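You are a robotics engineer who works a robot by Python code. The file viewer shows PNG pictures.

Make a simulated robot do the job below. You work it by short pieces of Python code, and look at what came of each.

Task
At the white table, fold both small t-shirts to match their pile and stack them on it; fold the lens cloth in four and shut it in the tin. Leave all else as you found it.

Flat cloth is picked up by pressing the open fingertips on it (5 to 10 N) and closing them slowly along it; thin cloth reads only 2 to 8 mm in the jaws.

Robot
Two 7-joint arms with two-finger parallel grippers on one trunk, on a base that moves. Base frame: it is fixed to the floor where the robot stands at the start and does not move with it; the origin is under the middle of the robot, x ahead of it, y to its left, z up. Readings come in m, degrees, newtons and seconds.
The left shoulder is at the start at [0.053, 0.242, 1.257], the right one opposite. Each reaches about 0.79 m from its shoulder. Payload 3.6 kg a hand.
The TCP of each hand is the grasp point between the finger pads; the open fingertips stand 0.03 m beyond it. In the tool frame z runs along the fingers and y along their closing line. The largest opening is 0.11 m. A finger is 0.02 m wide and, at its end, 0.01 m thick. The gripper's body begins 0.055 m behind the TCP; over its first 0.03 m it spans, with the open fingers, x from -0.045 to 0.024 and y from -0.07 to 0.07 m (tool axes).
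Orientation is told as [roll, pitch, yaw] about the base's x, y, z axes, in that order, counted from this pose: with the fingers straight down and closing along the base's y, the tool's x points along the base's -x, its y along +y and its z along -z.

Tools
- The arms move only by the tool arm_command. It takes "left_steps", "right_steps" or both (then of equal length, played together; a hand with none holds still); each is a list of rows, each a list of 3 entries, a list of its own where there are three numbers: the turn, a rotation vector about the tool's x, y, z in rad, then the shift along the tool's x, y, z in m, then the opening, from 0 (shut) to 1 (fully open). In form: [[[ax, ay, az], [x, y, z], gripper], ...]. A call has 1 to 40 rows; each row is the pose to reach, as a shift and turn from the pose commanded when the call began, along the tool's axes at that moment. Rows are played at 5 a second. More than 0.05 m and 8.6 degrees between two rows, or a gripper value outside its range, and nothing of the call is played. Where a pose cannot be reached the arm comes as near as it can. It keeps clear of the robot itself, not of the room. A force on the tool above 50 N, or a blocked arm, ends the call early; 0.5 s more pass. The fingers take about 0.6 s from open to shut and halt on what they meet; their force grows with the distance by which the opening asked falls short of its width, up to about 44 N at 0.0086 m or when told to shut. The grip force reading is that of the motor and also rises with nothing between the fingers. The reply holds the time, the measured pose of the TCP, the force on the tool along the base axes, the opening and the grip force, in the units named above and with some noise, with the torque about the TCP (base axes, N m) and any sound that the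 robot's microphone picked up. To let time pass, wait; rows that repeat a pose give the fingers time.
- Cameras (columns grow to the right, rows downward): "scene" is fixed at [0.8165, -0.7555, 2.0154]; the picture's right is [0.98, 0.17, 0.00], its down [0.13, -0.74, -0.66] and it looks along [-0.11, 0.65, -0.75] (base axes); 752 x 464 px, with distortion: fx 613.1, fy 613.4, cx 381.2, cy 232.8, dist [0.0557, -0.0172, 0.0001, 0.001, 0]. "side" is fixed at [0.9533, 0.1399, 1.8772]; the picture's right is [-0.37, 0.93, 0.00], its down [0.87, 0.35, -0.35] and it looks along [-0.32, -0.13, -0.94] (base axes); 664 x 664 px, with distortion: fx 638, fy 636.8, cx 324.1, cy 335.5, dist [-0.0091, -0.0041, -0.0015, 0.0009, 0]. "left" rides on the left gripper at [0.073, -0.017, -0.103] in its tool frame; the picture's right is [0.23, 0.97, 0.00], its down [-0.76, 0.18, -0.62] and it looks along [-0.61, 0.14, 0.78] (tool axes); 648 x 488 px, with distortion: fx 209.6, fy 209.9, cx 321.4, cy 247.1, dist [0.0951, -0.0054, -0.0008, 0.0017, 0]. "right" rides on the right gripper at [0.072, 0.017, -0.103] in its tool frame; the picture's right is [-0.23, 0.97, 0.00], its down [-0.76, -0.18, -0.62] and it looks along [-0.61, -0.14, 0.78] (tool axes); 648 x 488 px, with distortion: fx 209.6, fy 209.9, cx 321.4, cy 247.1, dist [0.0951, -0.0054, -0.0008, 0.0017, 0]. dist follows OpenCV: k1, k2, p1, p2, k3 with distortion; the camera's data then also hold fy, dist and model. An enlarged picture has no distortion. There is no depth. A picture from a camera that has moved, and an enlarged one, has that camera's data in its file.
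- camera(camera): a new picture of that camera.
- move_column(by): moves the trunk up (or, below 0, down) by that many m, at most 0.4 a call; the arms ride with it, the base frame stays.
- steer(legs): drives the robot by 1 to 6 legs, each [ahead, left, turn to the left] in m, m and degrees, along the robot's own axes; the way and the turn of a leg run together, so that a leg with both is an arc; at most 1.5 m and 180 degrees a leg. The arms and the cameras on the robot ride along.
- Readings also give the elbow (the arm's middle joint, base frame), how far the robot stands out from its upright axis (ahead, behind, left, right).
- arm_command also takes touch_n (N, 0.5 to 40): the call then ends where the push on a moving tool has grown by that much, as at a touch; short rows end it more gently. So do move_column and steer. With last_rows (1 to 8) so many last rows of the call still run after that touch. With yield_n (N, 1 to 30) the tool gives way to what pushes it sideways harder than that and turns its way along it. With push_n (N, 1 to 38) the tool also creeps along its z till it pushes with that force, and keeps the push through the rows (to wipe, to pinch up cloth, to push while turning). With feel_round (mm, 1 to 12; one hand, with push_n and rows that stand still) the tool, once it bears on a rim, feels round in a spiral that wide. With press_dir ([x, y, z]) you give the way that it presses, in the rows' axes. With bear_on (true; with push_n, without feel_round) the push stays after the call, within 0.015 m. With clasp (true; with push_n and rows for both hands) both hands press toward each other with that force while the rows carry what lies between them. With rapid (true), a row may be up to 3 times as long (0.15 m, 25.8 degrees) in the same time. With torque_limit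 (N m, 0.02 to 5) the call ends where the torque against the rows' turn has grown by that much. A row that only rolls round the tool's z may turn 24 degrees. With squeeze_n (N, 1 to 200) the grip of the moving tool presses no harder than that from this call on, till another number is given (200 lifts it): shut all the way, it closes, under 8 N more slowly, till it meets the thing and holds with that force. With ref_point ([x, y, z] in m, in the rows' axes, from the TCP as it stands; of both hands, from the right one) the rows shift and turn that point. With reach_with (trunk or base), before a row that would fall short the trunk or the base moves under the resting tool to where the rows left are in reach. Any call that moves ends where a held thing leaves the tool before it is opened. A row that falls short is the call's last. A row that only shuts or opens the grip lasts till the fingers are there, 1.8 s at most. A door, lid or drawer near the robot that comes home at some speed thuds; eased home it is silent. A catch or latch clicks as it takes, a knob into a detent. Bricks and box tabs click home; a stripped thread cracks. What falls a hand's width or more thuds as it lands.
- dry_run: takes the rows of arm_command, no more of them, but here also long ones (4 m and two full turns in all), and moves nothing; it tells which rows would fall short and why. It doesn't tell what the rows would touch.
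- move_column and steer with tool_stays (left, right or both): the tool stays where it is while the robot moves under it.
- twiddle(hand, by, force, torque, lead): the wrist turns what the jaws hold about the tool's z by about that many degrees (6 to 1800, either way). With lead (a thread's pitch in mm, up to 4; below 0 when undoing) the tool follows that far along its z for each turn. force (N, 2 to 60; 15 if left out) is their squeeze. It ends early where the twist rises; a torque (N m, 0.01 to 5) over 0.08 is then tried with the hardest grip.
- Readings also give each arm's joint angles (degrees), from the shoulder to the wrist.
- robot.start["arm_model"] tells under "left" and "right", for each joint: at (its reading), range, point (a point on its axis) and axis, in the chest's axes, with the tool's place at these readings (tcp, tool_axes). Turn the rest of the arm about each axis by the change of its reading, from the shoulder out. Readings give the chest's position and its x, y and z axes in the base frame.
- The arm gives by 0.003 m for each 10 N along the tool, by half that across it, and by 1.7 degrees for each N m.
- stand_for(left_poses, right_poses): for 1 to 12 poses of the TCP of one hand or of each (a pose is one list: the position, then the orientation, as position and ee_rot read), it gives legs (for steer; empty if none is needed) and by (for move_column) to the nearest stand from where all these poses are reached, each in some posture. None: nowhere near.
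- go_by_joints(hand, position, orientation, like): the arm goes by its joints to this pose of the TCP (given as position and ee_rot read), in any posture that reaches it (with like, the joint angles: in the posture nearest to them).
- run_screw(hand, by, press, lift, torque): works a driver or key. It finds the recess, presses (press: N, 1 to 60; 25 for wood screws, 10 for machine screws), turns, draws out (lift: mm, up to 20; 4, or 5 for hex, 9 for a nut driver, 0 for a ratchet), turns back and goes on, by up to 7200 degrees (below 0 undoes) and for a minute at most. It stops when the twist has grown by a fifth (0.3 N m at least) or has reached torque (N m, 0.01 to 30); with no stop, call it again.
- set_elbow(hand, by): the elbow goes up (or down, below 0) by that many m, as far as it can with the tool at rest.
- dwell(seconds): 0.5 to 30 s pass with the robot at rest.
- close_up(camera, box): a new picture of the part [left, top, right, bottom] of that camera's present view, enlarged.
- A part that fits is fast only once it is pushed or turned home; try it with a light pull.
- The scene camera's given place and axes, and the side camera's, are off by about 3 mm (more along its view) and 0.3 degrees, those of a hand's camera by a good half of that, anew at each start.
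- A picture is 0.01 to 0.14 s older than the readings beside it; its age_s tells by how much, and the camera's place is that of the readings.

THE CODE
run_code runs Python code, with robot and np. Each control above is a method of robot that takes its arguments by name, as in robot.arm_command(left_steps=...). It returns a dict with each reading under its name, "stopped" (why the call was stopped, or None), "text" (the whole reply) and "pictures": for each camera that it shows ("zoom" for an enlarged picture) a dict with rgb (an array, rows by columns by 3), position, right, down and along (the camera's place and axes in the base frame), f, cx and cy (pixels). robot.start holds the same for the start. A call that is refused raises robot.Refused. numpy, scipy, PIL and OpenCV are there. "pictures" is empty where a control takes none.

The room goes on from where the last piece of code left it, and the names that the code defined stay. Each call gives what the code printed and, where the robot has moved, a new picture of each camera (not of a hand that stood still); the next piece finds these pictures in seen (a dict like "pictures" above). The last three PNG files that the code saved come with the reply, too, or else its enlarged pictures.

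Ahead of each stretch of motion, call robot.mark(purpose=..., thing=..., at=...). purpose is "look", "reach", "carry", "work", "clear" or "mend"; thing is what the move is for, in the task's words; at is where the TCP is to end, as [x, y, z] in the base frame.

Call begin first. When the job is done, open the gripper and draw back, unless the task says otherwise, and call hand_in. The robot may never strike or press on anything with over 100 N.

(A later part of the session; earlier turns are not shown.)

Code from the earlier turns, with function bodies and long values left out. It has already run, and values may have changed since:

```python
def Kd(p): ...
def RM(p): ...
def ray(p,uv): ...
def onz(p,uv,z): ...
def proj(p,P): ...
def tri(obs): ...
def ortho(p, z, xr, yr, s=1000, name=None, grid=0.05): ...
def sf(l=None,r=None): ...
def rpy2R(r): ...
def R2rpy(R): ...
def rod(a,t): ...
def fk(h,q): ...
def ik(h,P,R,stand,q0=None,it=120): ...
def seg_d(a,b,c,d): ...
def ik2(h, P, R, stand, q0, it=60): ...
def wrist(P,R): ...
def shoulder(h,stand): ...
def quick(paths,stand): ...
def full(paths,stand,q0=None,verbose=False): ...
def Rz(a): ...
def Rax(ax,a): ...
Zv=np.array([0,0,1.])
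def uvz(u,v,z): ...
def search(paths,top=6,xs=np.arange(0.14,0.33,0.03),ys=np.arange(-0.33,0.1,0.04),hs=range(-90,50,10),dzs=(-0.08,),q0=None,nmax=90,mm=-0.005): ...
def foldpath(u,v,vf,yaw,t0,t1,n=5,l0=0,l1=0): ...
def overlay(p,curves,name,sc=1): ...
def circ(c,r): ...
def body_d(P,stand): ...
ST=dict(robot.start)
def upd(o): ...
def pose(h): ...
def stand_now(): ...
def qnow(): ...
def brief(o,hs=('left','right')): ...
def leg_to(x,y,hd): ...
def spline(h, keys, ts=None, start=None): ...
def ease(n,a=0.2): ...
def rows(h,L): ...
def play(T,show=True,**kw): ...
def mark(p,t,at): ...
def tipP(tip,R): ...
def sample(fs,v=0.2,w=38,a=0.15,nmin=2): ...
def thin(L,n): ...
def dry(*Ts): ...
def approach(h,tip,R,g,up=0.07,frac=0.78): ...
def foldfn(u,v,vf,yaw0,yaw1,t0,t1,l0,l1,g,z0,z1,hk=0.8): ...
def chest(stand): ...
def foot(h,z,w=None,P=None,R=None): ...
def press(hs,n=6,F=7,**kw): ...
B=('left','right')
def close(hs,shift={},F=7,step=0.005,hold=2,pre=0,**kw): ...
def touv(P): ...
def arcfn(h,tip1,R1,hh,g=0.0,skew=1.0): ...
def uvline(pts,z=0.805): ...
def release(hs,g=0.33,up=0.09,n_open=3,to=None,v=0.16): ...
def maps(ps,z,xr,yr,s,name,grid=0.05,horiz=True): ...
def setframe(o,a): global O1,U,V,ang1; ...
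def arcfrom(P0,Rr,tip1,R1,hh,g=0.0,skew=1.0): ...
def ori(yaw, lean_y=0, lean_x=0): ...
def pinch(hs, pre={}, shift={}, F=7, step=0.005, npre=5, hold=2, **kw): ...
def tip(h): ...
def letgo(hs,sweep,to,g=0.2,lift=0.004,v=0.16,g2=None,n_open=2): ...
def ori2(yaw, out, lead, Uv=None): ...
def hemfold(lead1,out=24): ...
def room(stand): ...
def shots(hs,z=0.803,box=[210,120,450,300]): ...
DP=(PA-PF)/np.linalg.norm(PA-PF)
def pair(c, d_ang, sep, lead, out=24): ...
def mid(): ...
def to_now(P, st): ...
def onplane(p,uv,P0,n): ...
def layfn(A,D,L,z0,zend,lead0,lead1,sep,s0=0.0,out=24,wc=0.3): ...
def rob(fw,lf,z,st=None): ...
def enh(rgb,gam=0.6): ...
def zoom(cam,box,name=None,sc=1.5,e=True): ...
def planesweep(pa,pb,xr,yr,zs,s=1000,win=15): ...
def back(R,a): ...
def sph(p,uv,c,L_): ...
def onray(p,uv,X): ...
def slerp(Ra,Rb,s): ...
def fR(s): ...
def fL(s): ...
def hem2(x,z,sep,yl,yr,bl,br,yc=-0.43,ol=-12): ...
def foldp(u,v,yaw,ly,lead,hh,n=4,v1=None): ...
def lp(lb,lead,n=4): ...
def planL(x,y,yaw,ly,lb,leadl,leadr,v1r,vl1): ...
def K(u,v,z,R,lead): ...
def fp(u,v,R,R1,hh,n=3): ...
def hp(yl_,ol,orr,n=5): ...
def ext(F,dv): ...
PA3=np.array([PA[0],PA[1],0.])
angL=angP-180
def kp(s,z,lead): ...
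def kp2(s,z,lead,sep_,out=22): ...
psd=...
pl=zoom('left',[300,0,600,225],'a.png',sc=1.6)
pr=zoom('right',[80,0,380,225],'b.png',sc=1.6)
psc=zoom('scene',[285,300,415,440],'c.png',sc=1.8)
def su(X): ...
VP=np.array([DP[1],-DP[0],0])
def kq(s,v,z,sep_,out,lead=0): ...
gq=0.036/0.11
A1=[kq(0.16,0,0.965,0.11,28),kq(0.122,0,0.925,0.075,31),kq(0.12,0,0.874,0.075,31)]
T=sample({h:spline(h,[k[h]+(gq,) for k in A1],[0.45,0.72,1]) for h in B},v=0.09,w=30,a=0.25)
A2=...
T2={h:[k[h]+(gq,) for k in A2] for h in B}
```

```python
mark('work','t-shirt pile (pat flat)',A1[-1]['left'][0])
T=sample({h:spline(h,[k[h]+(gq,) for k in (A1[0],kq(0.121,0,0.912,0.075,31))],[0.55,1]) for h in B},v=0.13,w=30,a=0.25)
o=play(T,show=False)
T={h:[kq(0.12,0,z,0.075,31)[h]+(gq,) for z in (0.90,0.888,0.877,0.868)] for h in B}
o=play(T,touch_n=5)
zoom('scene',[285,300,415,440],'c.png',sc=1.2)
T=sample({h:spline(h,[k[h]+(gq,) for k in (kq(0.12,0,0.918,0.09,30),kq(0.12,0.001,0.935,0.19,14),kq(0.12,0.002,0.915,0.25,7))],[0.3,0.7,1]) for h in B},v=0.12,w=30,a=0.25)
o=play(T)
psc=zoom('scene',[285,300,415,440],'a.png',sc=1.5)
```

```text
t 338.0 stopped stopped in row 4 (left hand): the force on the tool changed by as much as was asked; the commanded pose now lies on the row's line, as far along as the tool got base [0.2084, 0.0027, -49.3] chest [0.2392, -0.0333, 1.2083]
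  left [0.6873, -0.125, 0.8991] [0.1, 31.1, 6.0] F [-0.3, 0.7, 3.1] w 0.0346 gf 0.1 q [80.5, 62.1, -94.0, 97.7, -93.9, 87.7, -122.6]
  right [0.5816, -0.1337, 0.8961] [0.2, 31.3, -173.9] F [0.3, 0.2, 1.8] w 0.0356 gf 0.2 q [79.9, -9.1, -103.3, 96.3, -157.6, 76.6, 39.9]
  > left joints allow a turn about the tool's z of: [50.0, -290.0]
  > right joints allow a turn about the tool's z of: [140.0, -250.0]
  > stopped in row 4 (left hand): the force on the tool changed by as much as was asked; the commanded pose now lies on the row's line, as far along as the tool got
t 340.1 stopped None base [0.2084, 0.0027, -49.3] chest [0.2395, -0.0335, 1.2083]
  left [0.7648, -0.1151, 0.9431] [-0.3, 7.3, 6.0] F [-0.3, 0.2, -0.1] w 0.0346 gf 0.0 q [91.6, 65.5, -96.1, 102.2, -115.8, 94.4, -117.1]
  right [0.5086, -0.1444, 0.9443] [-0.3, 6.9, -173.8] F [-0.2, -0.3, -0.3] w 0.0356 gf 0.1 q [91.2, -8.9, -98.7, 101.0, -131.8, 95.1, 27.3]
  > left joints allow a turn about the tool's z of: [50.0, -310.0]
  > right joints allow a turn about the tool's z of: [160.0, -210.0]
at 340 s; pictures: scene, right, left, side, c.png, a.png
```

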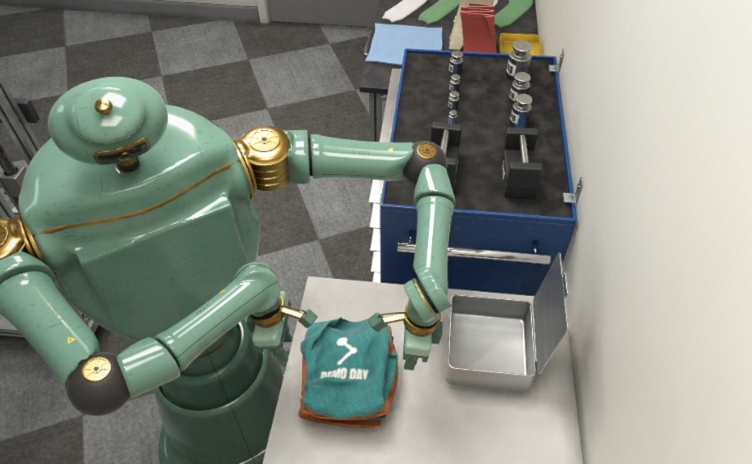

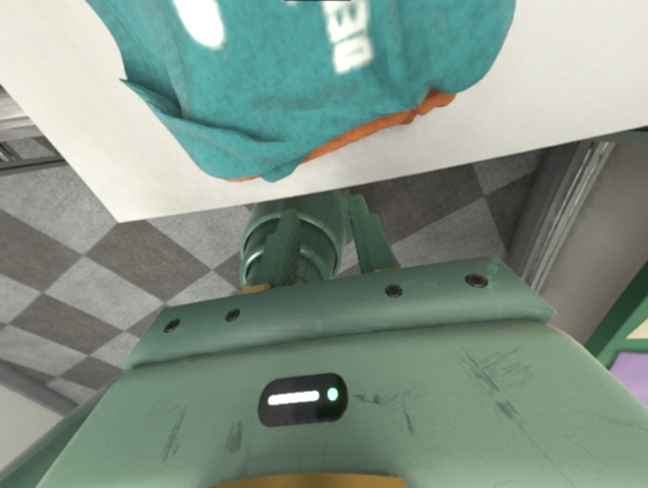

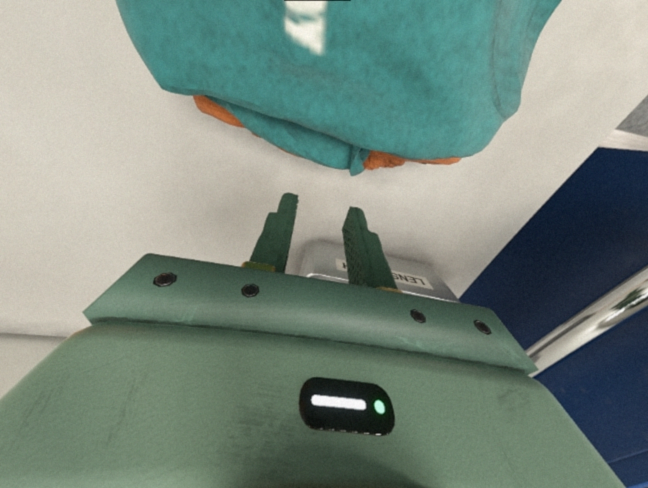

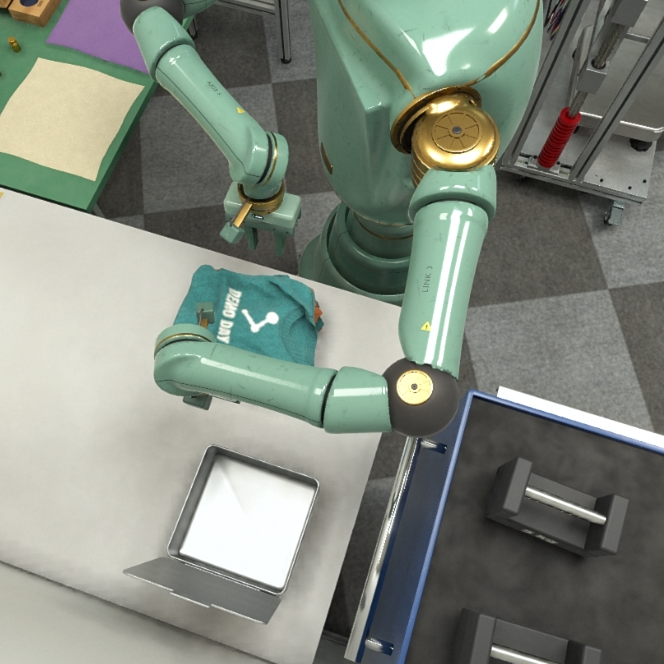

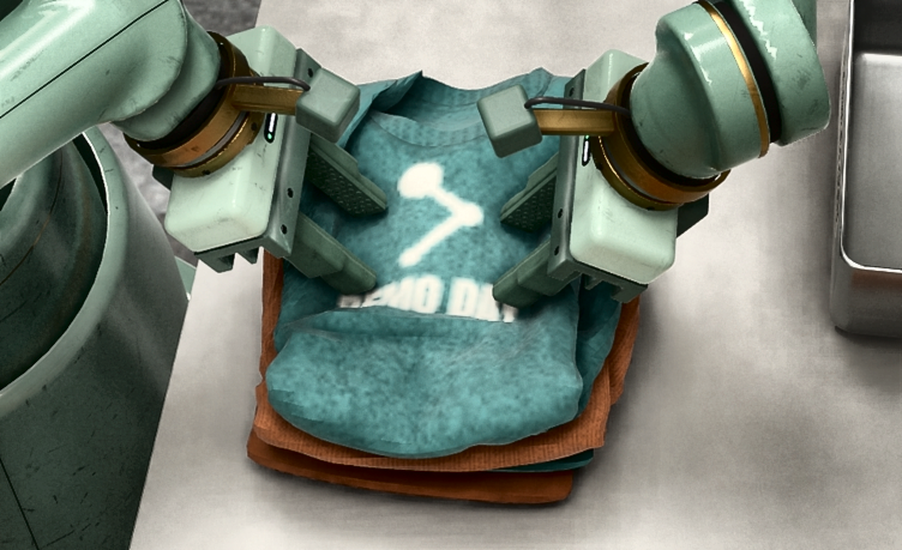

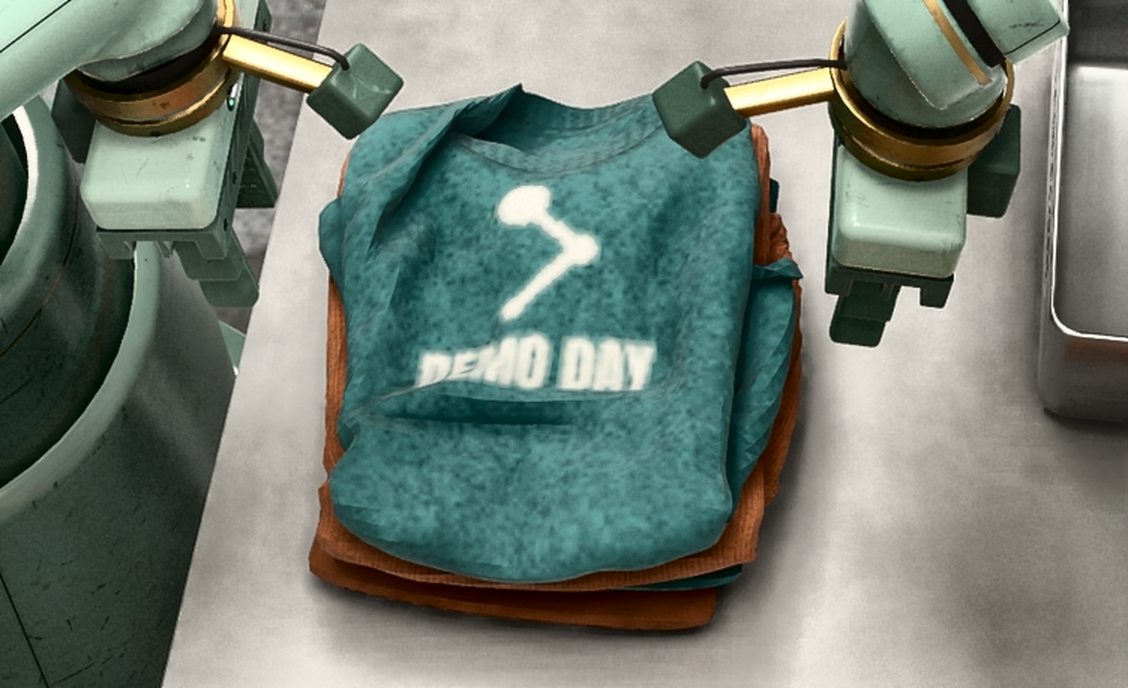

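```python
mark('work','t-shirt pile (square the sides)',kq(0.12,-0.006,0.838,0.195,5)['left'][0])
ks=[kq(0.12,0.003,0.875,0.256,5),kq(0.12,0.003,0.842,0.25,5),kq(0.12,-0.003,0.837,0.215,5),kq(0.12,-0.008,0.837,0.188,5)]
T=sample({h:spline(h,[k[h]+(gq,) for k in ks],[0.3,0.55,0.78,1]) for h in B},v=0.05,w=30,a=0.25)
o=dry(T)
if 'every row' in o['text']:
    o=play(T)
    psc=zoom('scene',[285,300,415,440],'a.png',sc=1.5)
```

```text
dry [15] : every row is in reach
t 343.5 stopped None base [0.2085, 0.0027, -49.3] chest [0.2396, -0.0335, 1.2083]
  left [0.7256, -0.12, 0.8671] [0.1, 3.9, 6.4] F [8.7, -0.6, -0.2] w 0.0347 gf 0.9 q [81.6, 61.8, -97.8, 106.3, -124.0, 83.8, -102.4]
  right [0.5289, -0.1394, 0.8682] [-0.3, 4.7, -173.5] F [-7.4, -0.5, 4.9] w 0.0356 gf 0.0 q [83.1, -13.6, -105.4, 87.9, -133.3, 88.7, 23.8]
  > left joints allow a turn about the tool's z of: [70.0, -300.0]
  > right joints allow a turn about the tool's z of: [160.0, -210.0]
at 343 s; pictures: scene, right, left, side, a.png
```

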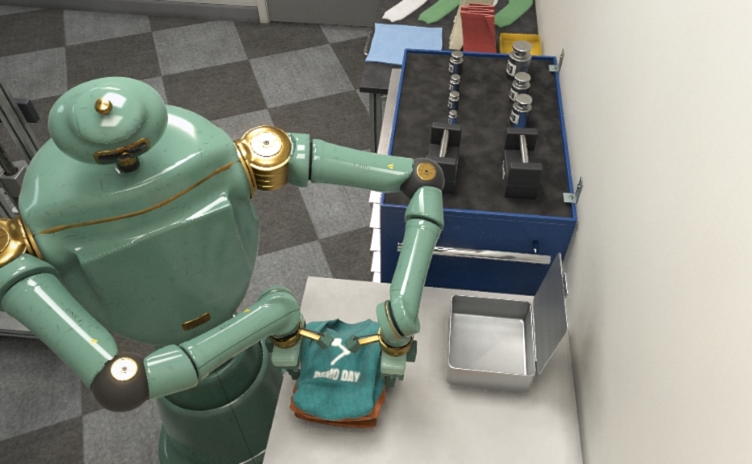

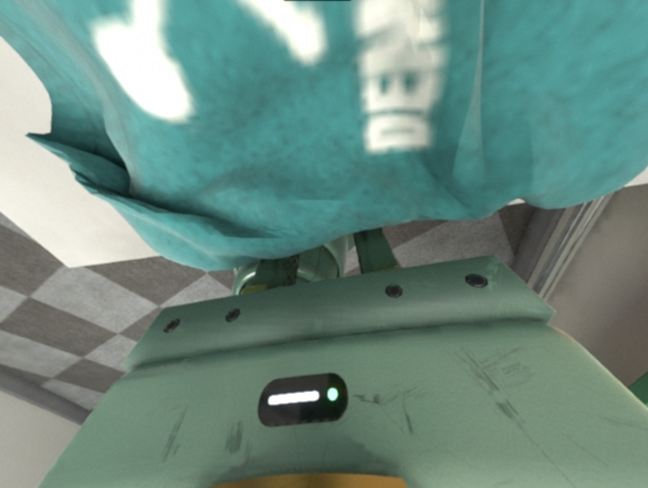

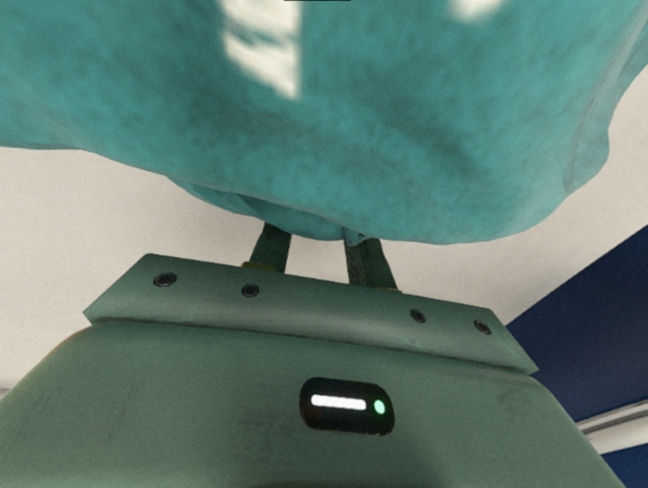

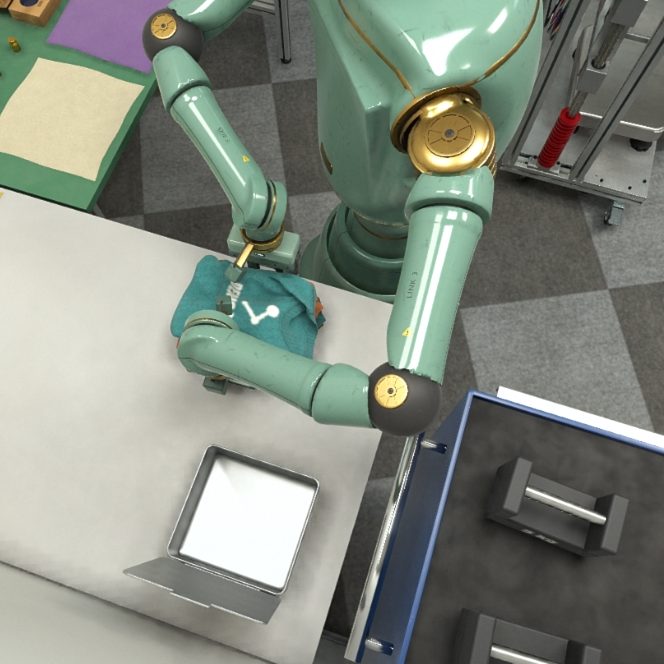

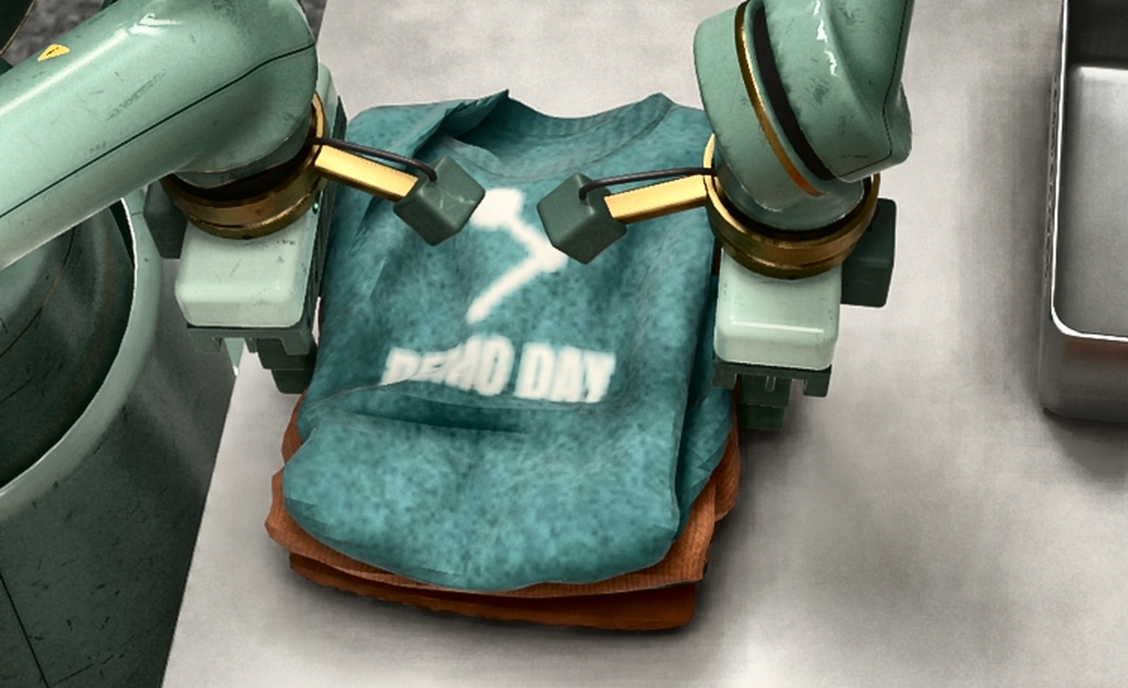

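```python
ks=[kq(0.12,-0.008,0.84,0.222,5),kq(0.122,-0.008,0.865,0.25,5),kq(0.15,-0.004,0.93,0.265,7),kq(0.21,0.0,0.98,0.265,9)]
T=sample({h:spline(h,[k[h]+(gq,) for k in ks],[0.2,0.4,0.72,1]) for h in B},v=0.11,w=30,a=0.3)
o=dry(T)
if 'every row' in o['text']:
    mark('clear','t-shirt pile',T['left'][-1][0])
    o=play(T)
    psc=zoom('scene',[285,300,415,440],'a.png',sc=1.5)
    psd=zoom('side',[150,240,350,440],'b.png',sc=1.3)
```

```text
dry [12] : every row is in reach
t 348.0 stopped None base [0.2084, 0.0027, -49.3] chest [0.2397, -0.0338, 1.2078]
  left [0.7796, -0.2041, 1.009] [-0.1, 10.1, 5.7] F [0.0, 0.2, -0.1] w 0.0346 gf 0.1 q [99.0, 49.7, -94.0, 83.4, -112.2, 105.9, -125.3]
  right [0.5086, -0.2331, 1.0091] [0.3, 9.2, -174.4] F [-0.1, 0.1, -0.1] w 0.0356 gf 0.1 q [99.1, 4.7, -93.1, 105.6, -125.4, 96.6, 17.3]
  > left joints allow a turn about the tool's z of: [50.0, -320.0]
  > right joints allow a turn about the tool's z of: [180.0, -200.0]
at 348 s; pictures: scene, right, left, side, a.png, b.png
```

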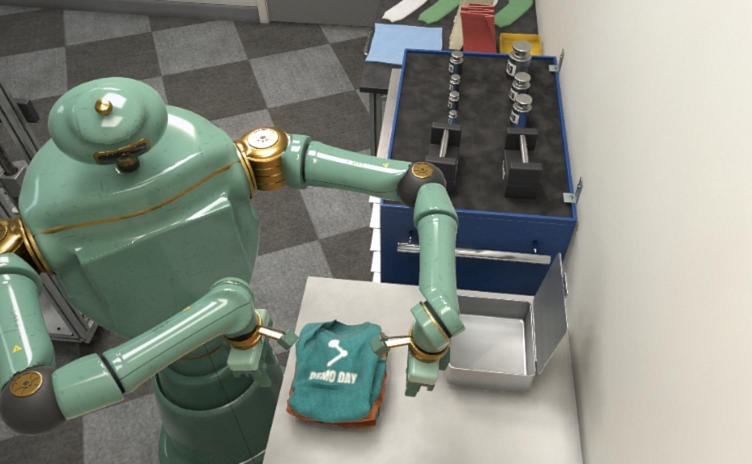

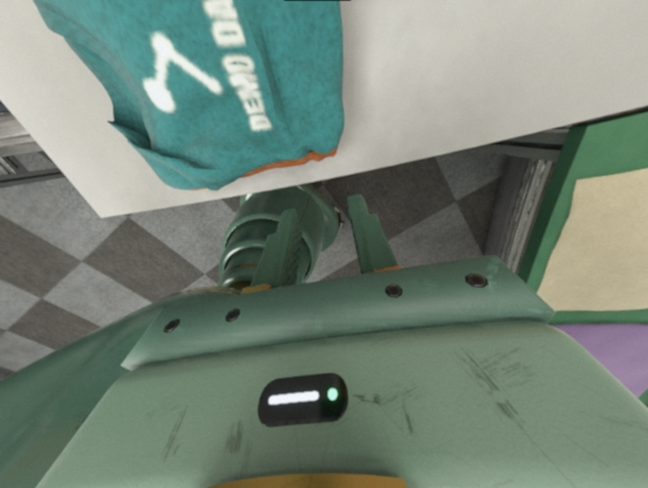

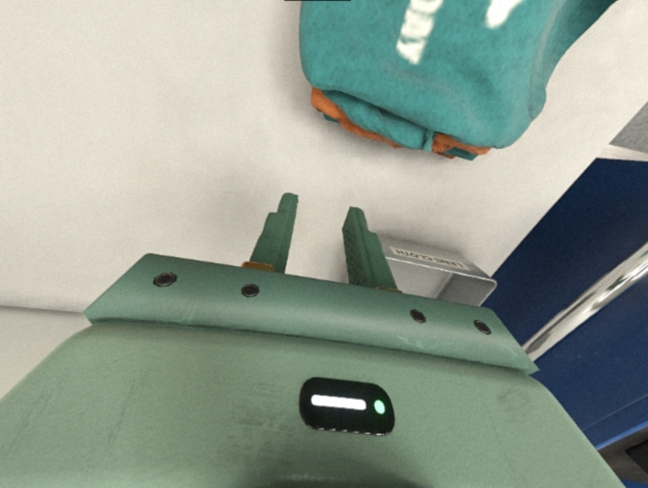

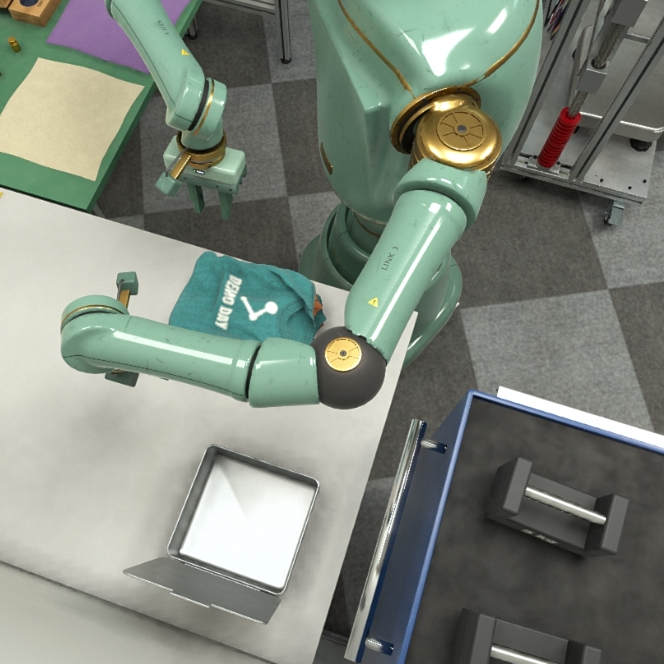

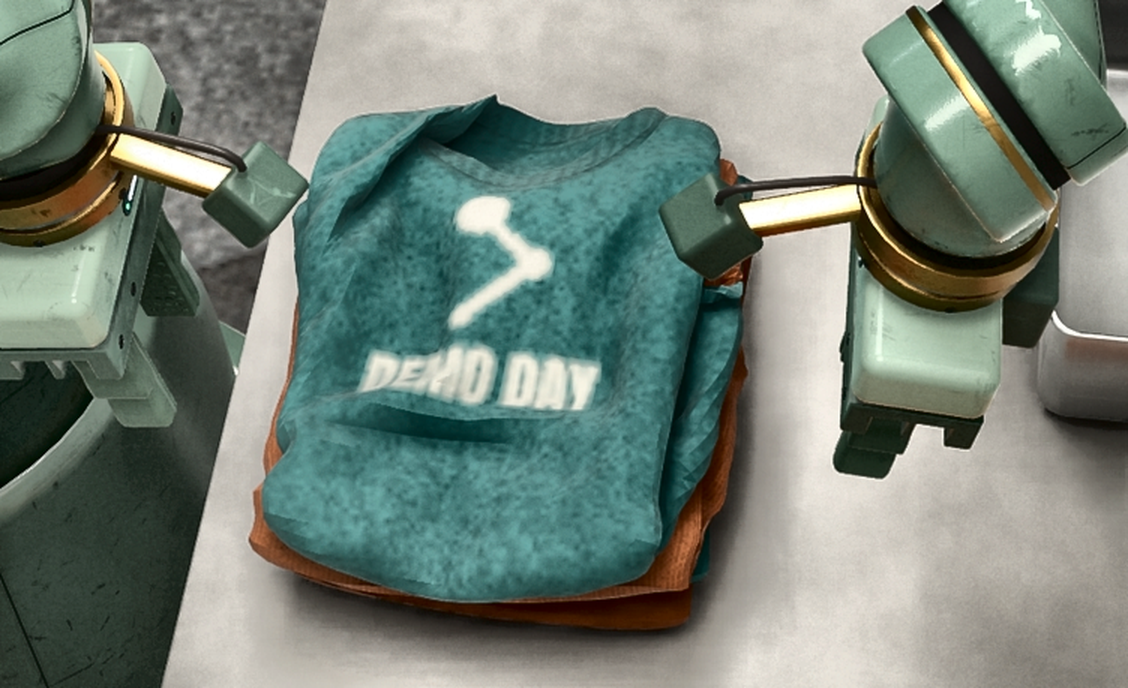

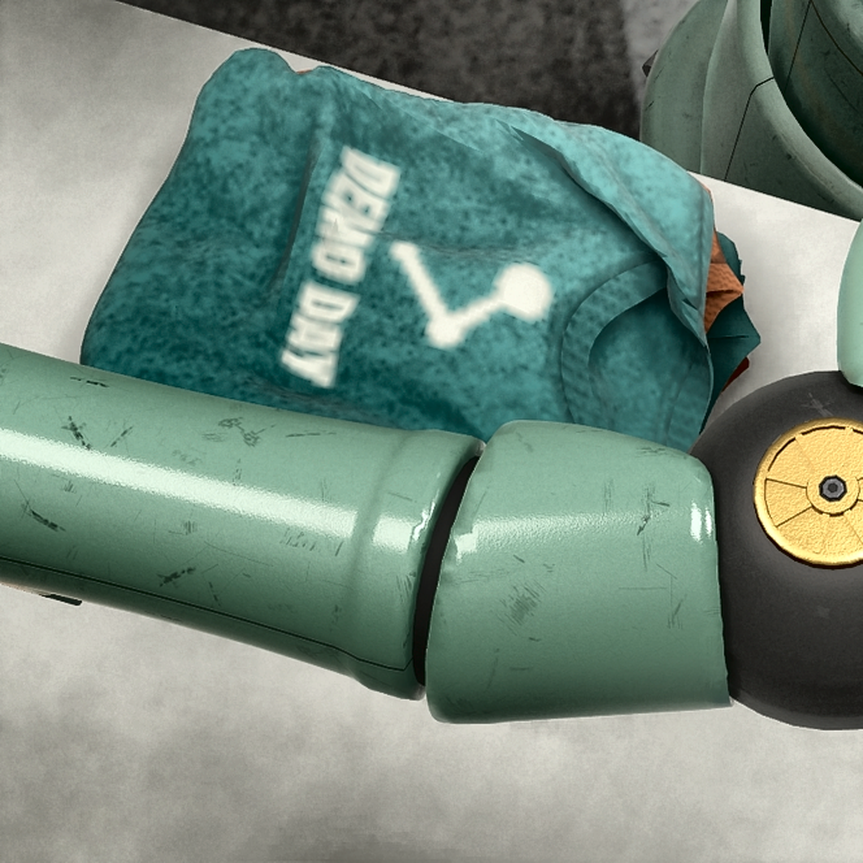

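```python
for nm,a,b in [('big',(483,214),(522,290)),('elbow',(537,263),(443,330)),('small',(459,319),(402,253)),('D',(375,372),(372,167)),('Y',(582,385),(305,370))]:
    X,e=tri([(psc,np.array(a)/1.5),(psd,np.array(b)/1.3)]);print(nm,su(X),e)
for nm,px,z in [('pile far corner',(690,620),0.808),('pile2 far',(708,572),0.824),('pile2 far top',(753,180),0.824),('orange near corner',(250,540),0.853),('orange far corner',(690,585),0.853),('orange far',(745,370),0.845),('orange far top',(733,163),0.853),('orange near',(295,320),0.85),('teal near top',(335,125),0.875),('teal near',(295,230),0.878),('teal near fold',(263,500),0.885),('teal far fold',(658,545),0.885),('teal far hem',(742,290),0.872),('teal far top',(712,130),0.868),('teal fold mid',(500,600),0.878)]:
    print(nm,su(onz(psc,np.array(px)/1.5,z)))
print(su(onz(psd,np.array((83,355))/1.3,0.885)),su(onz(psd,np.array((240,48))/1.3,0.885)),su(onz(psd,np.array((712,195))/1.3,0.875)),su(onz(psd,np.array((760,340))/1.3,0.83)))
```

```text
big (0.086, -0.032, 0.892) [0.0001, 0.0001]
elbow (0.11, -0.006, 0.895) [0.0002, 0.0002]
small (0.136, -0.035, 0.891) [0.0007, 0.0007]
D (0.161, -0.068, 0.888) [0.0001, 0.0001]
Y (0.159, 0.019, 0.883) [0.0013, 0.0013]
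pile far corner (0.223, 0.066, 0.808)
pile2 far (0.208, 0.073, 0.824)
pile2 far top (0.019, 0.08, 0.824)
orange near corner (0.221, -0.113, 0.853)
orange far corner (0.228, 0.067, 0.853)
orange far (0.126, 0.083, 0.845)
orange far top (0.029, 0.071, 0.853)
orange near (0.118, -0.112, 0.85)
teal near top (0.035, -0.105, 0.875)
teal near (0.091, -0.113, 0.878)
teal near fold (0.219, -0.105, 0.885)
teal far fold (0.227, 0.054, 0.885)
teal far hem (0.103, 0.08, 0.872)
teal far top (0.022, 0.061, 0.868)
teal fold mid (0.251, -0.006, 0.878)
(0.243, 0.038, 0.885) (0.23, -0.105, 0.885) (0.029, -0.099, 0.875) (-0.002, -0.061, 0.83)
at 348 s; pictures: none, as the robot has not moved
```

```python
def kz(s,z,sep_,out,lead=0):
    o=kq(s,-0.02,z,sep_,out,lead);o['left']=(o['left'][0]+0.004*Zv,o['left'][1]);return o
ks=[kz(0.275,0.93,0.15,19,3),kz(0.285,0.865,0.095,26,4),kz(0.268,0.850,0.09,27,4)]
T=sample({h:spline(h,[k[h]+(g,) for k,g in zip(ks,(0.1,0.03,0.03))],[0.45,0.85,1]) for h in B},v=0.12,w=30,a=0.25)
for h in B:T[h]+=[kz(s,0.850,0.09,27,4)[h]+(0.03,) for s in (0.259,0.25,0.242,0.236,0.234)]
o=dry(T)
if 'every row' in o['text']:
    mark('mend','t-shirt pile (nudge flush)',T['left'][-1][0])
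    o=play(T)
    psd=zoom('side',[150,240,350,440],'b.png',sc=1.3)
```

```text
dry [16] : every row is in reach
t 351.5 stopped None base [0.2084, 0.0027, -49.3] chest [0.2396, -0.0338, 1.2079]
  left [0.6854, -0.2405, 0.8799] [4.4, 26.6, 8.1] F [0.0, -0.6, -0.1] w 0.005 gf 0.1 q [79.4, 39.0, -89.7, 75.6, -102.4, 95.1, -120.3]
  right [0.5686, -0.2526, 0.8766] [-4.6, 27.2, -175.9] F [0.0, -0.5, 0.2] w 0.0034 gf 0.0 q [76.3, 7.9, -96.1, 94.9, -144.6, 69.2, 20.5]
  > left joints allow a turn about the tool's z of: [50.0, -300.0]
  > right joints allow a turn about the tool's z of: [170.0, -260.0]
at 352 s; pictures: scene, right, left, side, b.png
```

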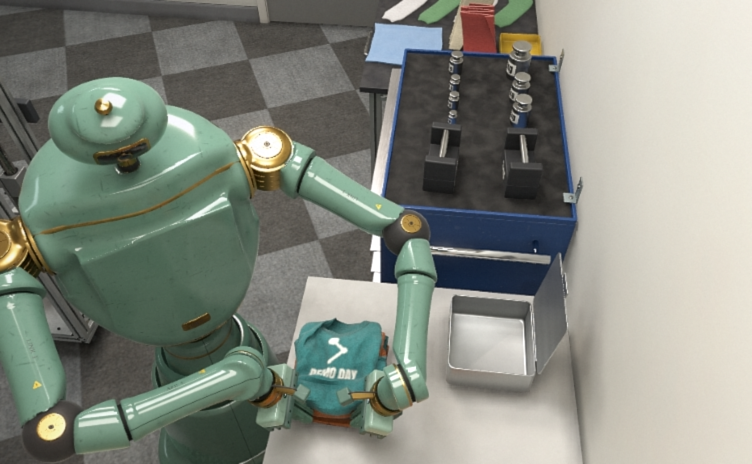

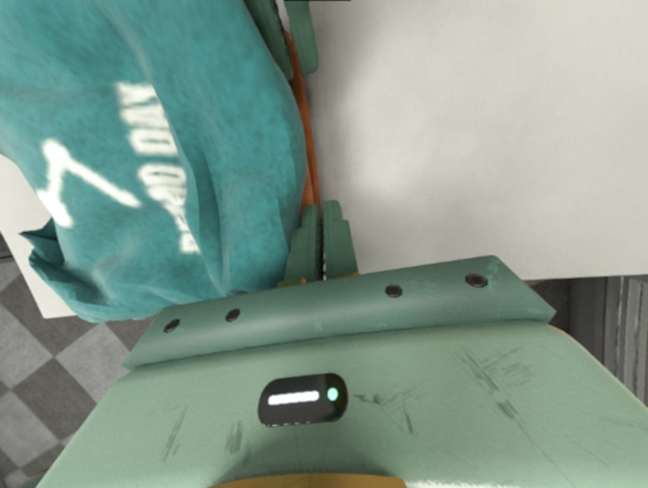

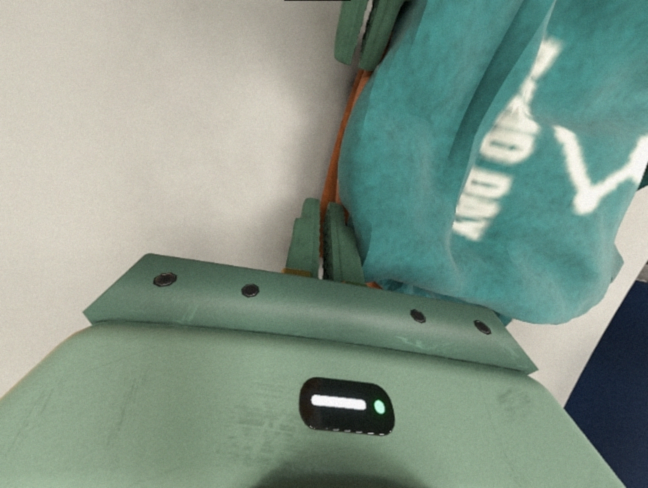

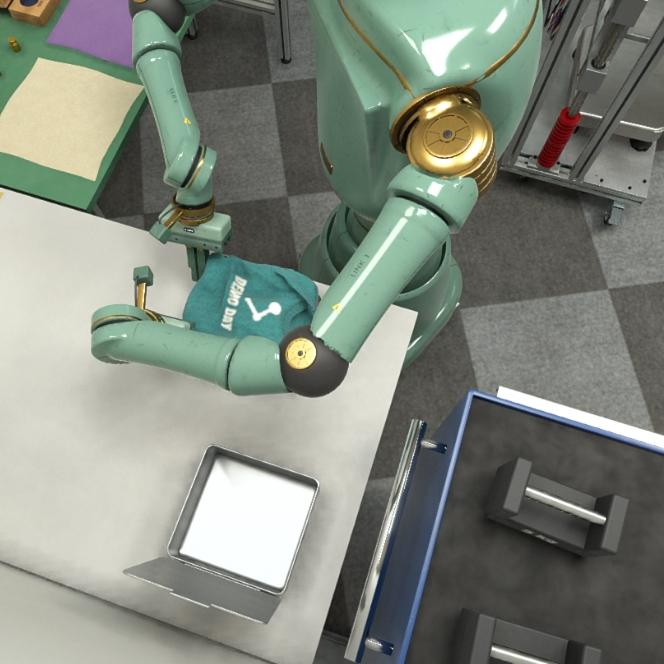

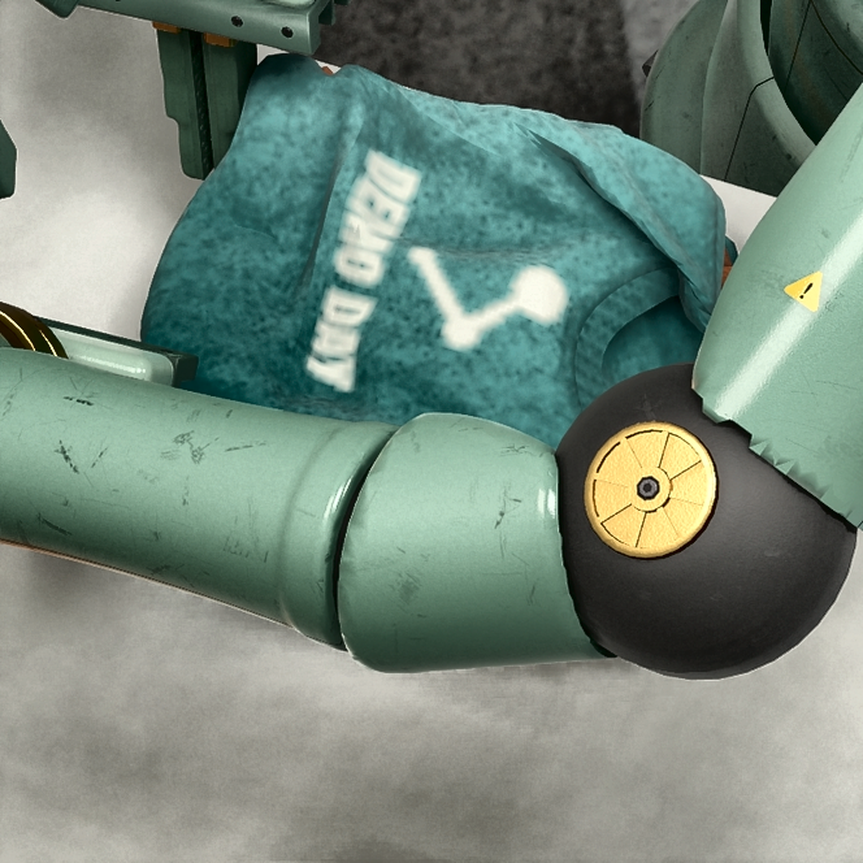

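```python
def PL(x,y,z,ly,lx,yaw=2):R=ori(yaw,ly,lx);return (tipP([x,y,z],R),R)
def PR(x,y,z,ly,lx,yaw=-178):R=ori(yaw,-ly,-lx);return (tipP([x,y,z],R),R)   # ly: wrist toward -x, lx: wrist toward +y
for lyl,lxl in [(25,0),(25,8),(20,12),(15,15)]:
    paths={'left':[PL(0.778,-0.715,0.803,lyl,lxl),PL(0.778,-0.55,0.83,15,8),PL(0.778,-0.37,0.83,10,5),PL(0.778,-0.49,0.90,10,-5),PL(0.778,-0.595,0.812,14,-20)],
           'right':[PR(0.56,-0.725,0.803,12,0),PR(0.56,-0.55,0.83,15,5),PR(0.56,-0.375,0.83,12,5),PR(0.56,-0.49,0.90,12,-5),PR(0.56,-0.60,0.812,16,-20)]}
    print(lyl,lxl)
    o=search(paths,top=4,xs=np.arange(0.26,0.35,0.02),ys=np.arange(-0.33,-0.19,0.02),hs=range(-70,-30,5),dzs=(-0.05,),q0=qnow(),nmax=25,mm=-0.03)
```

```text
25 0
41 candidates
-0.005 -0.004 [  0.26  -0.23 -65.    -0.05] (0.0002, 1.7, 0.164)
-0.011 -0.011 [  0.26  -0.25 -60.    -0.05] (0.0001, 1.7, 0.164)
-0.014 -0.009 [  0.3   -0.19 -70.    -0.05] (0.001, 2.9, 0.165)
-0.018 -0.017 [  0.26  -0.27 -55.    -0.05] (0.0002, 1.7, 0.164)
25 8
66 candidates
-0.001 0.001 [  0.26  -0.23 -60.    -0.05] (0.0001, 1.7, 0.167)
-0.003 -0.003 [  0.3   -0.19 -65.    -0.05] (0.0001, 7.4, 0.167)
-0.004 -0.004 [  0.26  -0.23 -65.    -0.05] (0.0001, 1.7, 0.167)
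-0.006 -0.005 [  0.26  -0.21 -65.    -0.05] (0.0002, 1.7, 0.167)
20 12
74 candidates
-0.001 0.001 [  0.26  -0.23 -60.    -0.05] (0.0001, 1.7, 0.188)
-0.002 -0.0 [  0.28  -0.21 -60.    -0.05] (0.0003, 6.6, 0.188)
-0.003 -0.003 [  0.3   -0.19 -65.    -0.05] (0.0001, 7.4, 0.188)
-0.004 -0.003 [  0.28  -0.19 -65.    -0.05] (0.0002, 5.0, 0.188)
15 15
74 candidates
-0.001 0.001 [  0.26  -0.23 -60.    -0.05] (0.0001, 1.7, 0.208)
-0.002 -0.0 [  0.28  -0.21 -60.    -0.05] (0.0003, 6.6, 0.208)
-0.003 -0.003 [  0.3   -0.19 -65.    -0.05] (0.0001, 7.4, 0.208)
-0.004 -0.003 [  0.28  -0.19 -65.    -0.05] (0.0002, 5.0, 0.208)
at 352 s; pictures: none, as the robot has not moved
```

```python
def margins(paths,st):
    for h,pp in paths.items():
        s=shoulder(h,st)
        print(h,[(round(0.595-np.linalg.norm(wrist(P,R)-s),3).item(),round(float(body_d(wrist(P,R),st)-0.08),3)) for P,R in pp])
paths={'left':[PL(0.778,-0.715,0.803,24,8),PL(0.778,-0.55,0.83,15,8),PL(0.778,-0.37,0.83,10,0),PL(0.778,-0.49,0.90,10,-5),PL(0.778,-0.595,0.812,16,-15)],
       'right':[PR(0.56,-0.725,0.803,10,0),PR(0.56,-0.55,0.83,8,0),PR(0.56,-0.375,0.83,4,-5),PR(0.56,-0.49,0.90,10,-8),PR(0.56,-0.60,0.812,16,-15)]}
for st in [(0.31,-0.25,-50,-0.05),(0.31,-0.27,-50,-0.05),(0.31,-0.27,-45,-0.05),(0.31,-0.27,-50,-0.10),(0.30,-0.26,-55,-0.05)]:
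    print(st,round(room(st),3));margins(paths,st);print(full(paths,st,qnow()))
```

```text
(0.31, -0.25, -50, -0.05) 0.029
left [(-0.007, 0.336), (0.144, 0.226), (0.252, 0.159), (0.167, 0.223), (0.024, 0.325)]
right [(0.111, 0.258), (0.188, 0.123), (0.181, 0.015), (0.222, 0.088), (0.161, 0.19)]
(np.float64(0.0001), np.float64(8.5), np.float64(0.164))
(0.31, -0.27, -50, -0.05) 0.017
left [(0.012, 0.321), (0.16, 0.213), (0.265, 0.153), (0.184, 0.211), (0.041, 0.31)]
right [(0.122, 0.241), (0.192, 0.108), (0.177, -0.0), (0.225, 0.073), (0.17, 0.175)]
(np.float64(0.0001), np.float64(13.4), np.float64(0.164))
(0.31, -0.27, -45, -0.05) 0.017
left [(-0.009, 0.32), (0.14, 0.221), (0.246, 0.156), (0.163, 0.218), (0.021, 0.314)]
right [(0.142, 0.234), (0.211, 0.106), (0.191, 0.007), (0.244, 0.072), (0.189, 0.167)]
(np.float64(0.0006), np.float64(1.7), np.float64(0.164))
(0.31, -0.27, -50, -0.1) 0.017
left [(0.039, 0.304), (0.189, 0.196), (0.298, 0.138), (0.205, 0.192), (0.068, 0.293)]
right [(0.152, 0.225), (0.219, 0.091), (0.199, -0.017), (0.243, 0.054), (0.201, 0.159)]
(np.float64(0.0001), np.float64(11.8), np.float64(0.164))
(0.3, -0.26, -55, -0.05) 0.03
left [(0.02, 0.331), (0.168, 0.22), (0.27, 0.162), (0.192, 0.219), (0.05, 0.316)]
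right [(0.089, 0.264), (0.163, 0.122), (0.156, 0.005), (0.195, 0.086), (0.138, 0.196)]
(np.float64(0.0002), np.float64(9.3), np.float64(0.164))
at 352 s; pictures: none, as the robot has not moved
```

```python
stC=(0.305,-0.26,-52);dh=ST['robot x, y, heading'][2]-stC[2]
Hl=PL(0.762,-0.685,0.90,20,6);Hr=PR(0.55,-0.70,0.90,10,0)
Hn={'left':(to_now(Hl[0],stC),Rz(dh)@Hl[1]),'right':(to_now(Hr[0],stC),Rz(dh)@Hr[1])}
k1=kz(0.265,0.856,0.094,26,4);k2=kz(0.32,0.885,0.15,17,2)
T=sample({h:spline(h,[k1[h]+(0.05,),k2[h]+(0.15,),Hn[h]+(0.27,)],[0.2,0.5,1]) for h in B},v=0.15,w=36,a=0.25)
o=dry(T)
if 'every row' in o['text']:
    mark('reach','lens cloth',Hl[0])
    o=play(T,show=False)
    o=upd(robot.steer(legs=[leg_to(*stC)]));brief(o,B)
    psc=zoom('scene',[275,300,405,440],'a.png',sc=1.3)
    psd=zoom('side',[150,230,350,430],'b.png',sc=1.2)
```

```text
dry [11] : every row is in reach
t 358.8 stopped None base [0.3053, -0.2574, -52.2] chest [0.3326, -0.2959, 1.2078]
  left [0.7485, -0.6816, 0.929] [-6.5, -19.7, 4.0] F [-0.2, 0.1, 0.2] w 0.0292 gf 0.1 q [95.0, 10.0, -105.9, 67.3, -134.2, 91.5, -89.7]
  right [0.5411, -0.698, 0.9302] [-0.1, 10.1, -178.3] F [0.1, 0.0, 0.0] w 0.0299 gf 0.0 q [91.9, 28.7, -98.7, 98.4, -123.4, 82.7, -6.2]
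at 359 s; pictures: scene, right, left, side, a.png, b.png
```

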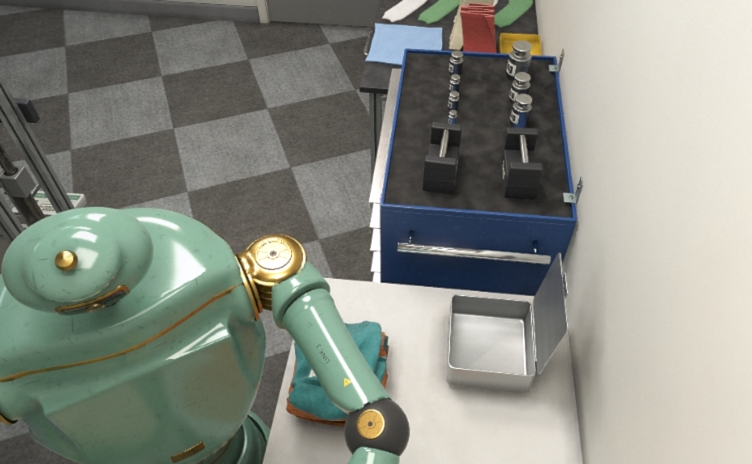

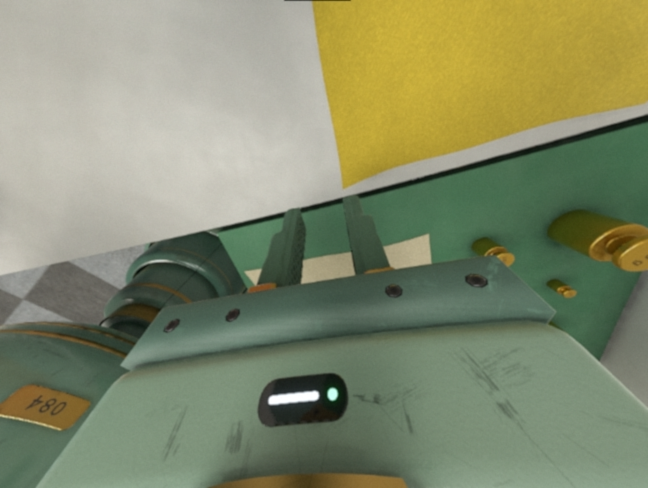

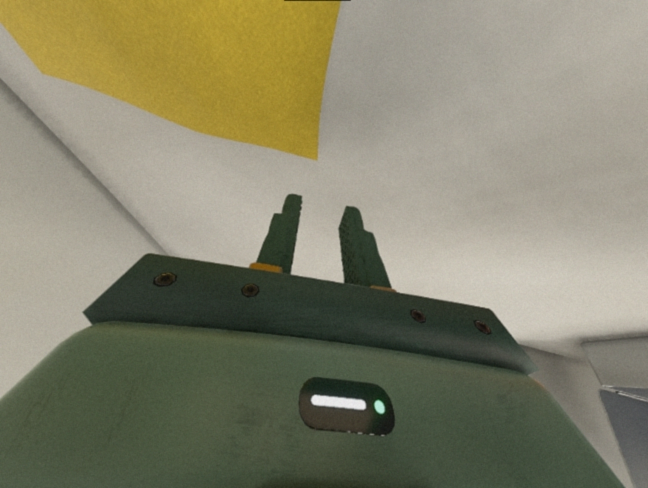

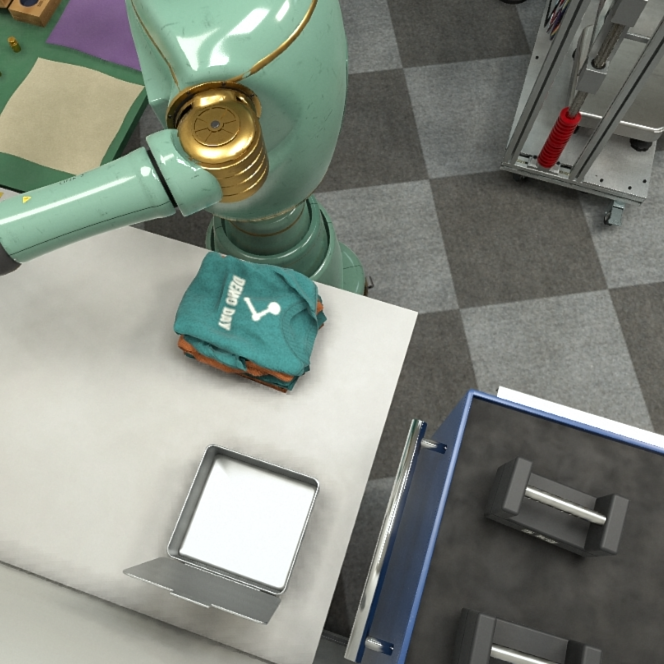

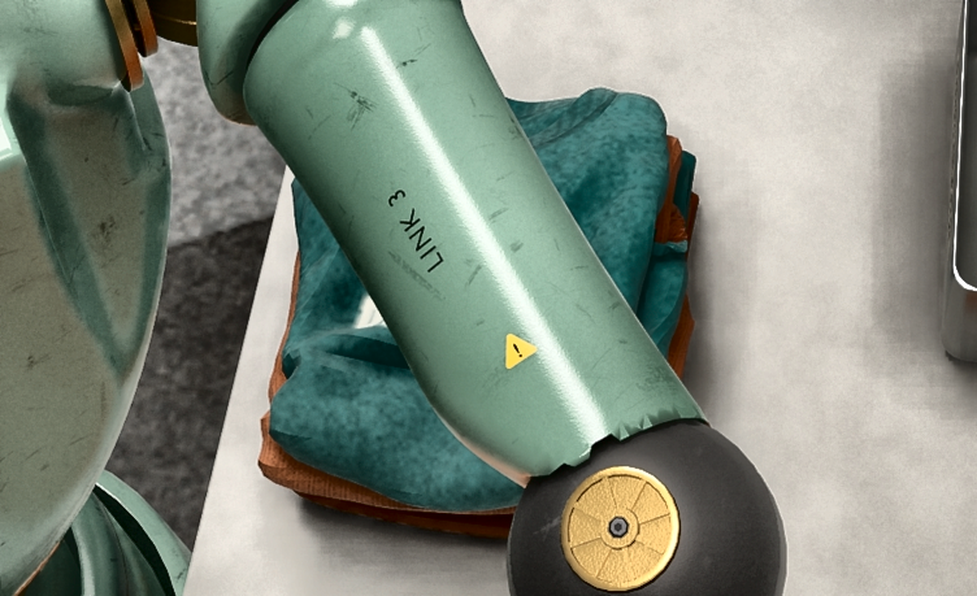

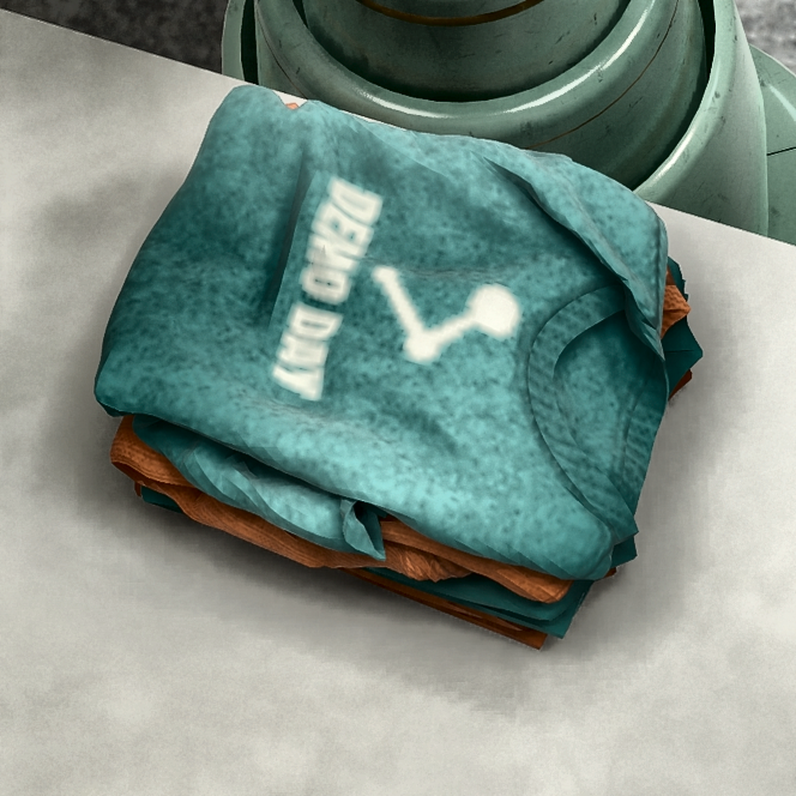

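```python
maps([seen['left'],seen['right']],0.802,(0.50,0.86),(-1.0,-0.64),1800,'m.png')
print(onz(seen['left'],(317.5,159.5),0.802),onz(seen['left'],(43,73),0.802),onz(seen['right'],(342.5,188),0.802),onz(seen['right'],(313,2),0.802),onz(seen['left'],(339,2),0.802))
```

```text
[ 0.7898 -0.6996  0.802 ] [ 0.8096 -0.9536  0.802 ] [ 0.5379 -0.7164  0.802 ] [ 0.6763 -0.7127  0.802 ] [ 0.6854 -0.7109  0.802 ]
at 359 s; pictures: m.png
```

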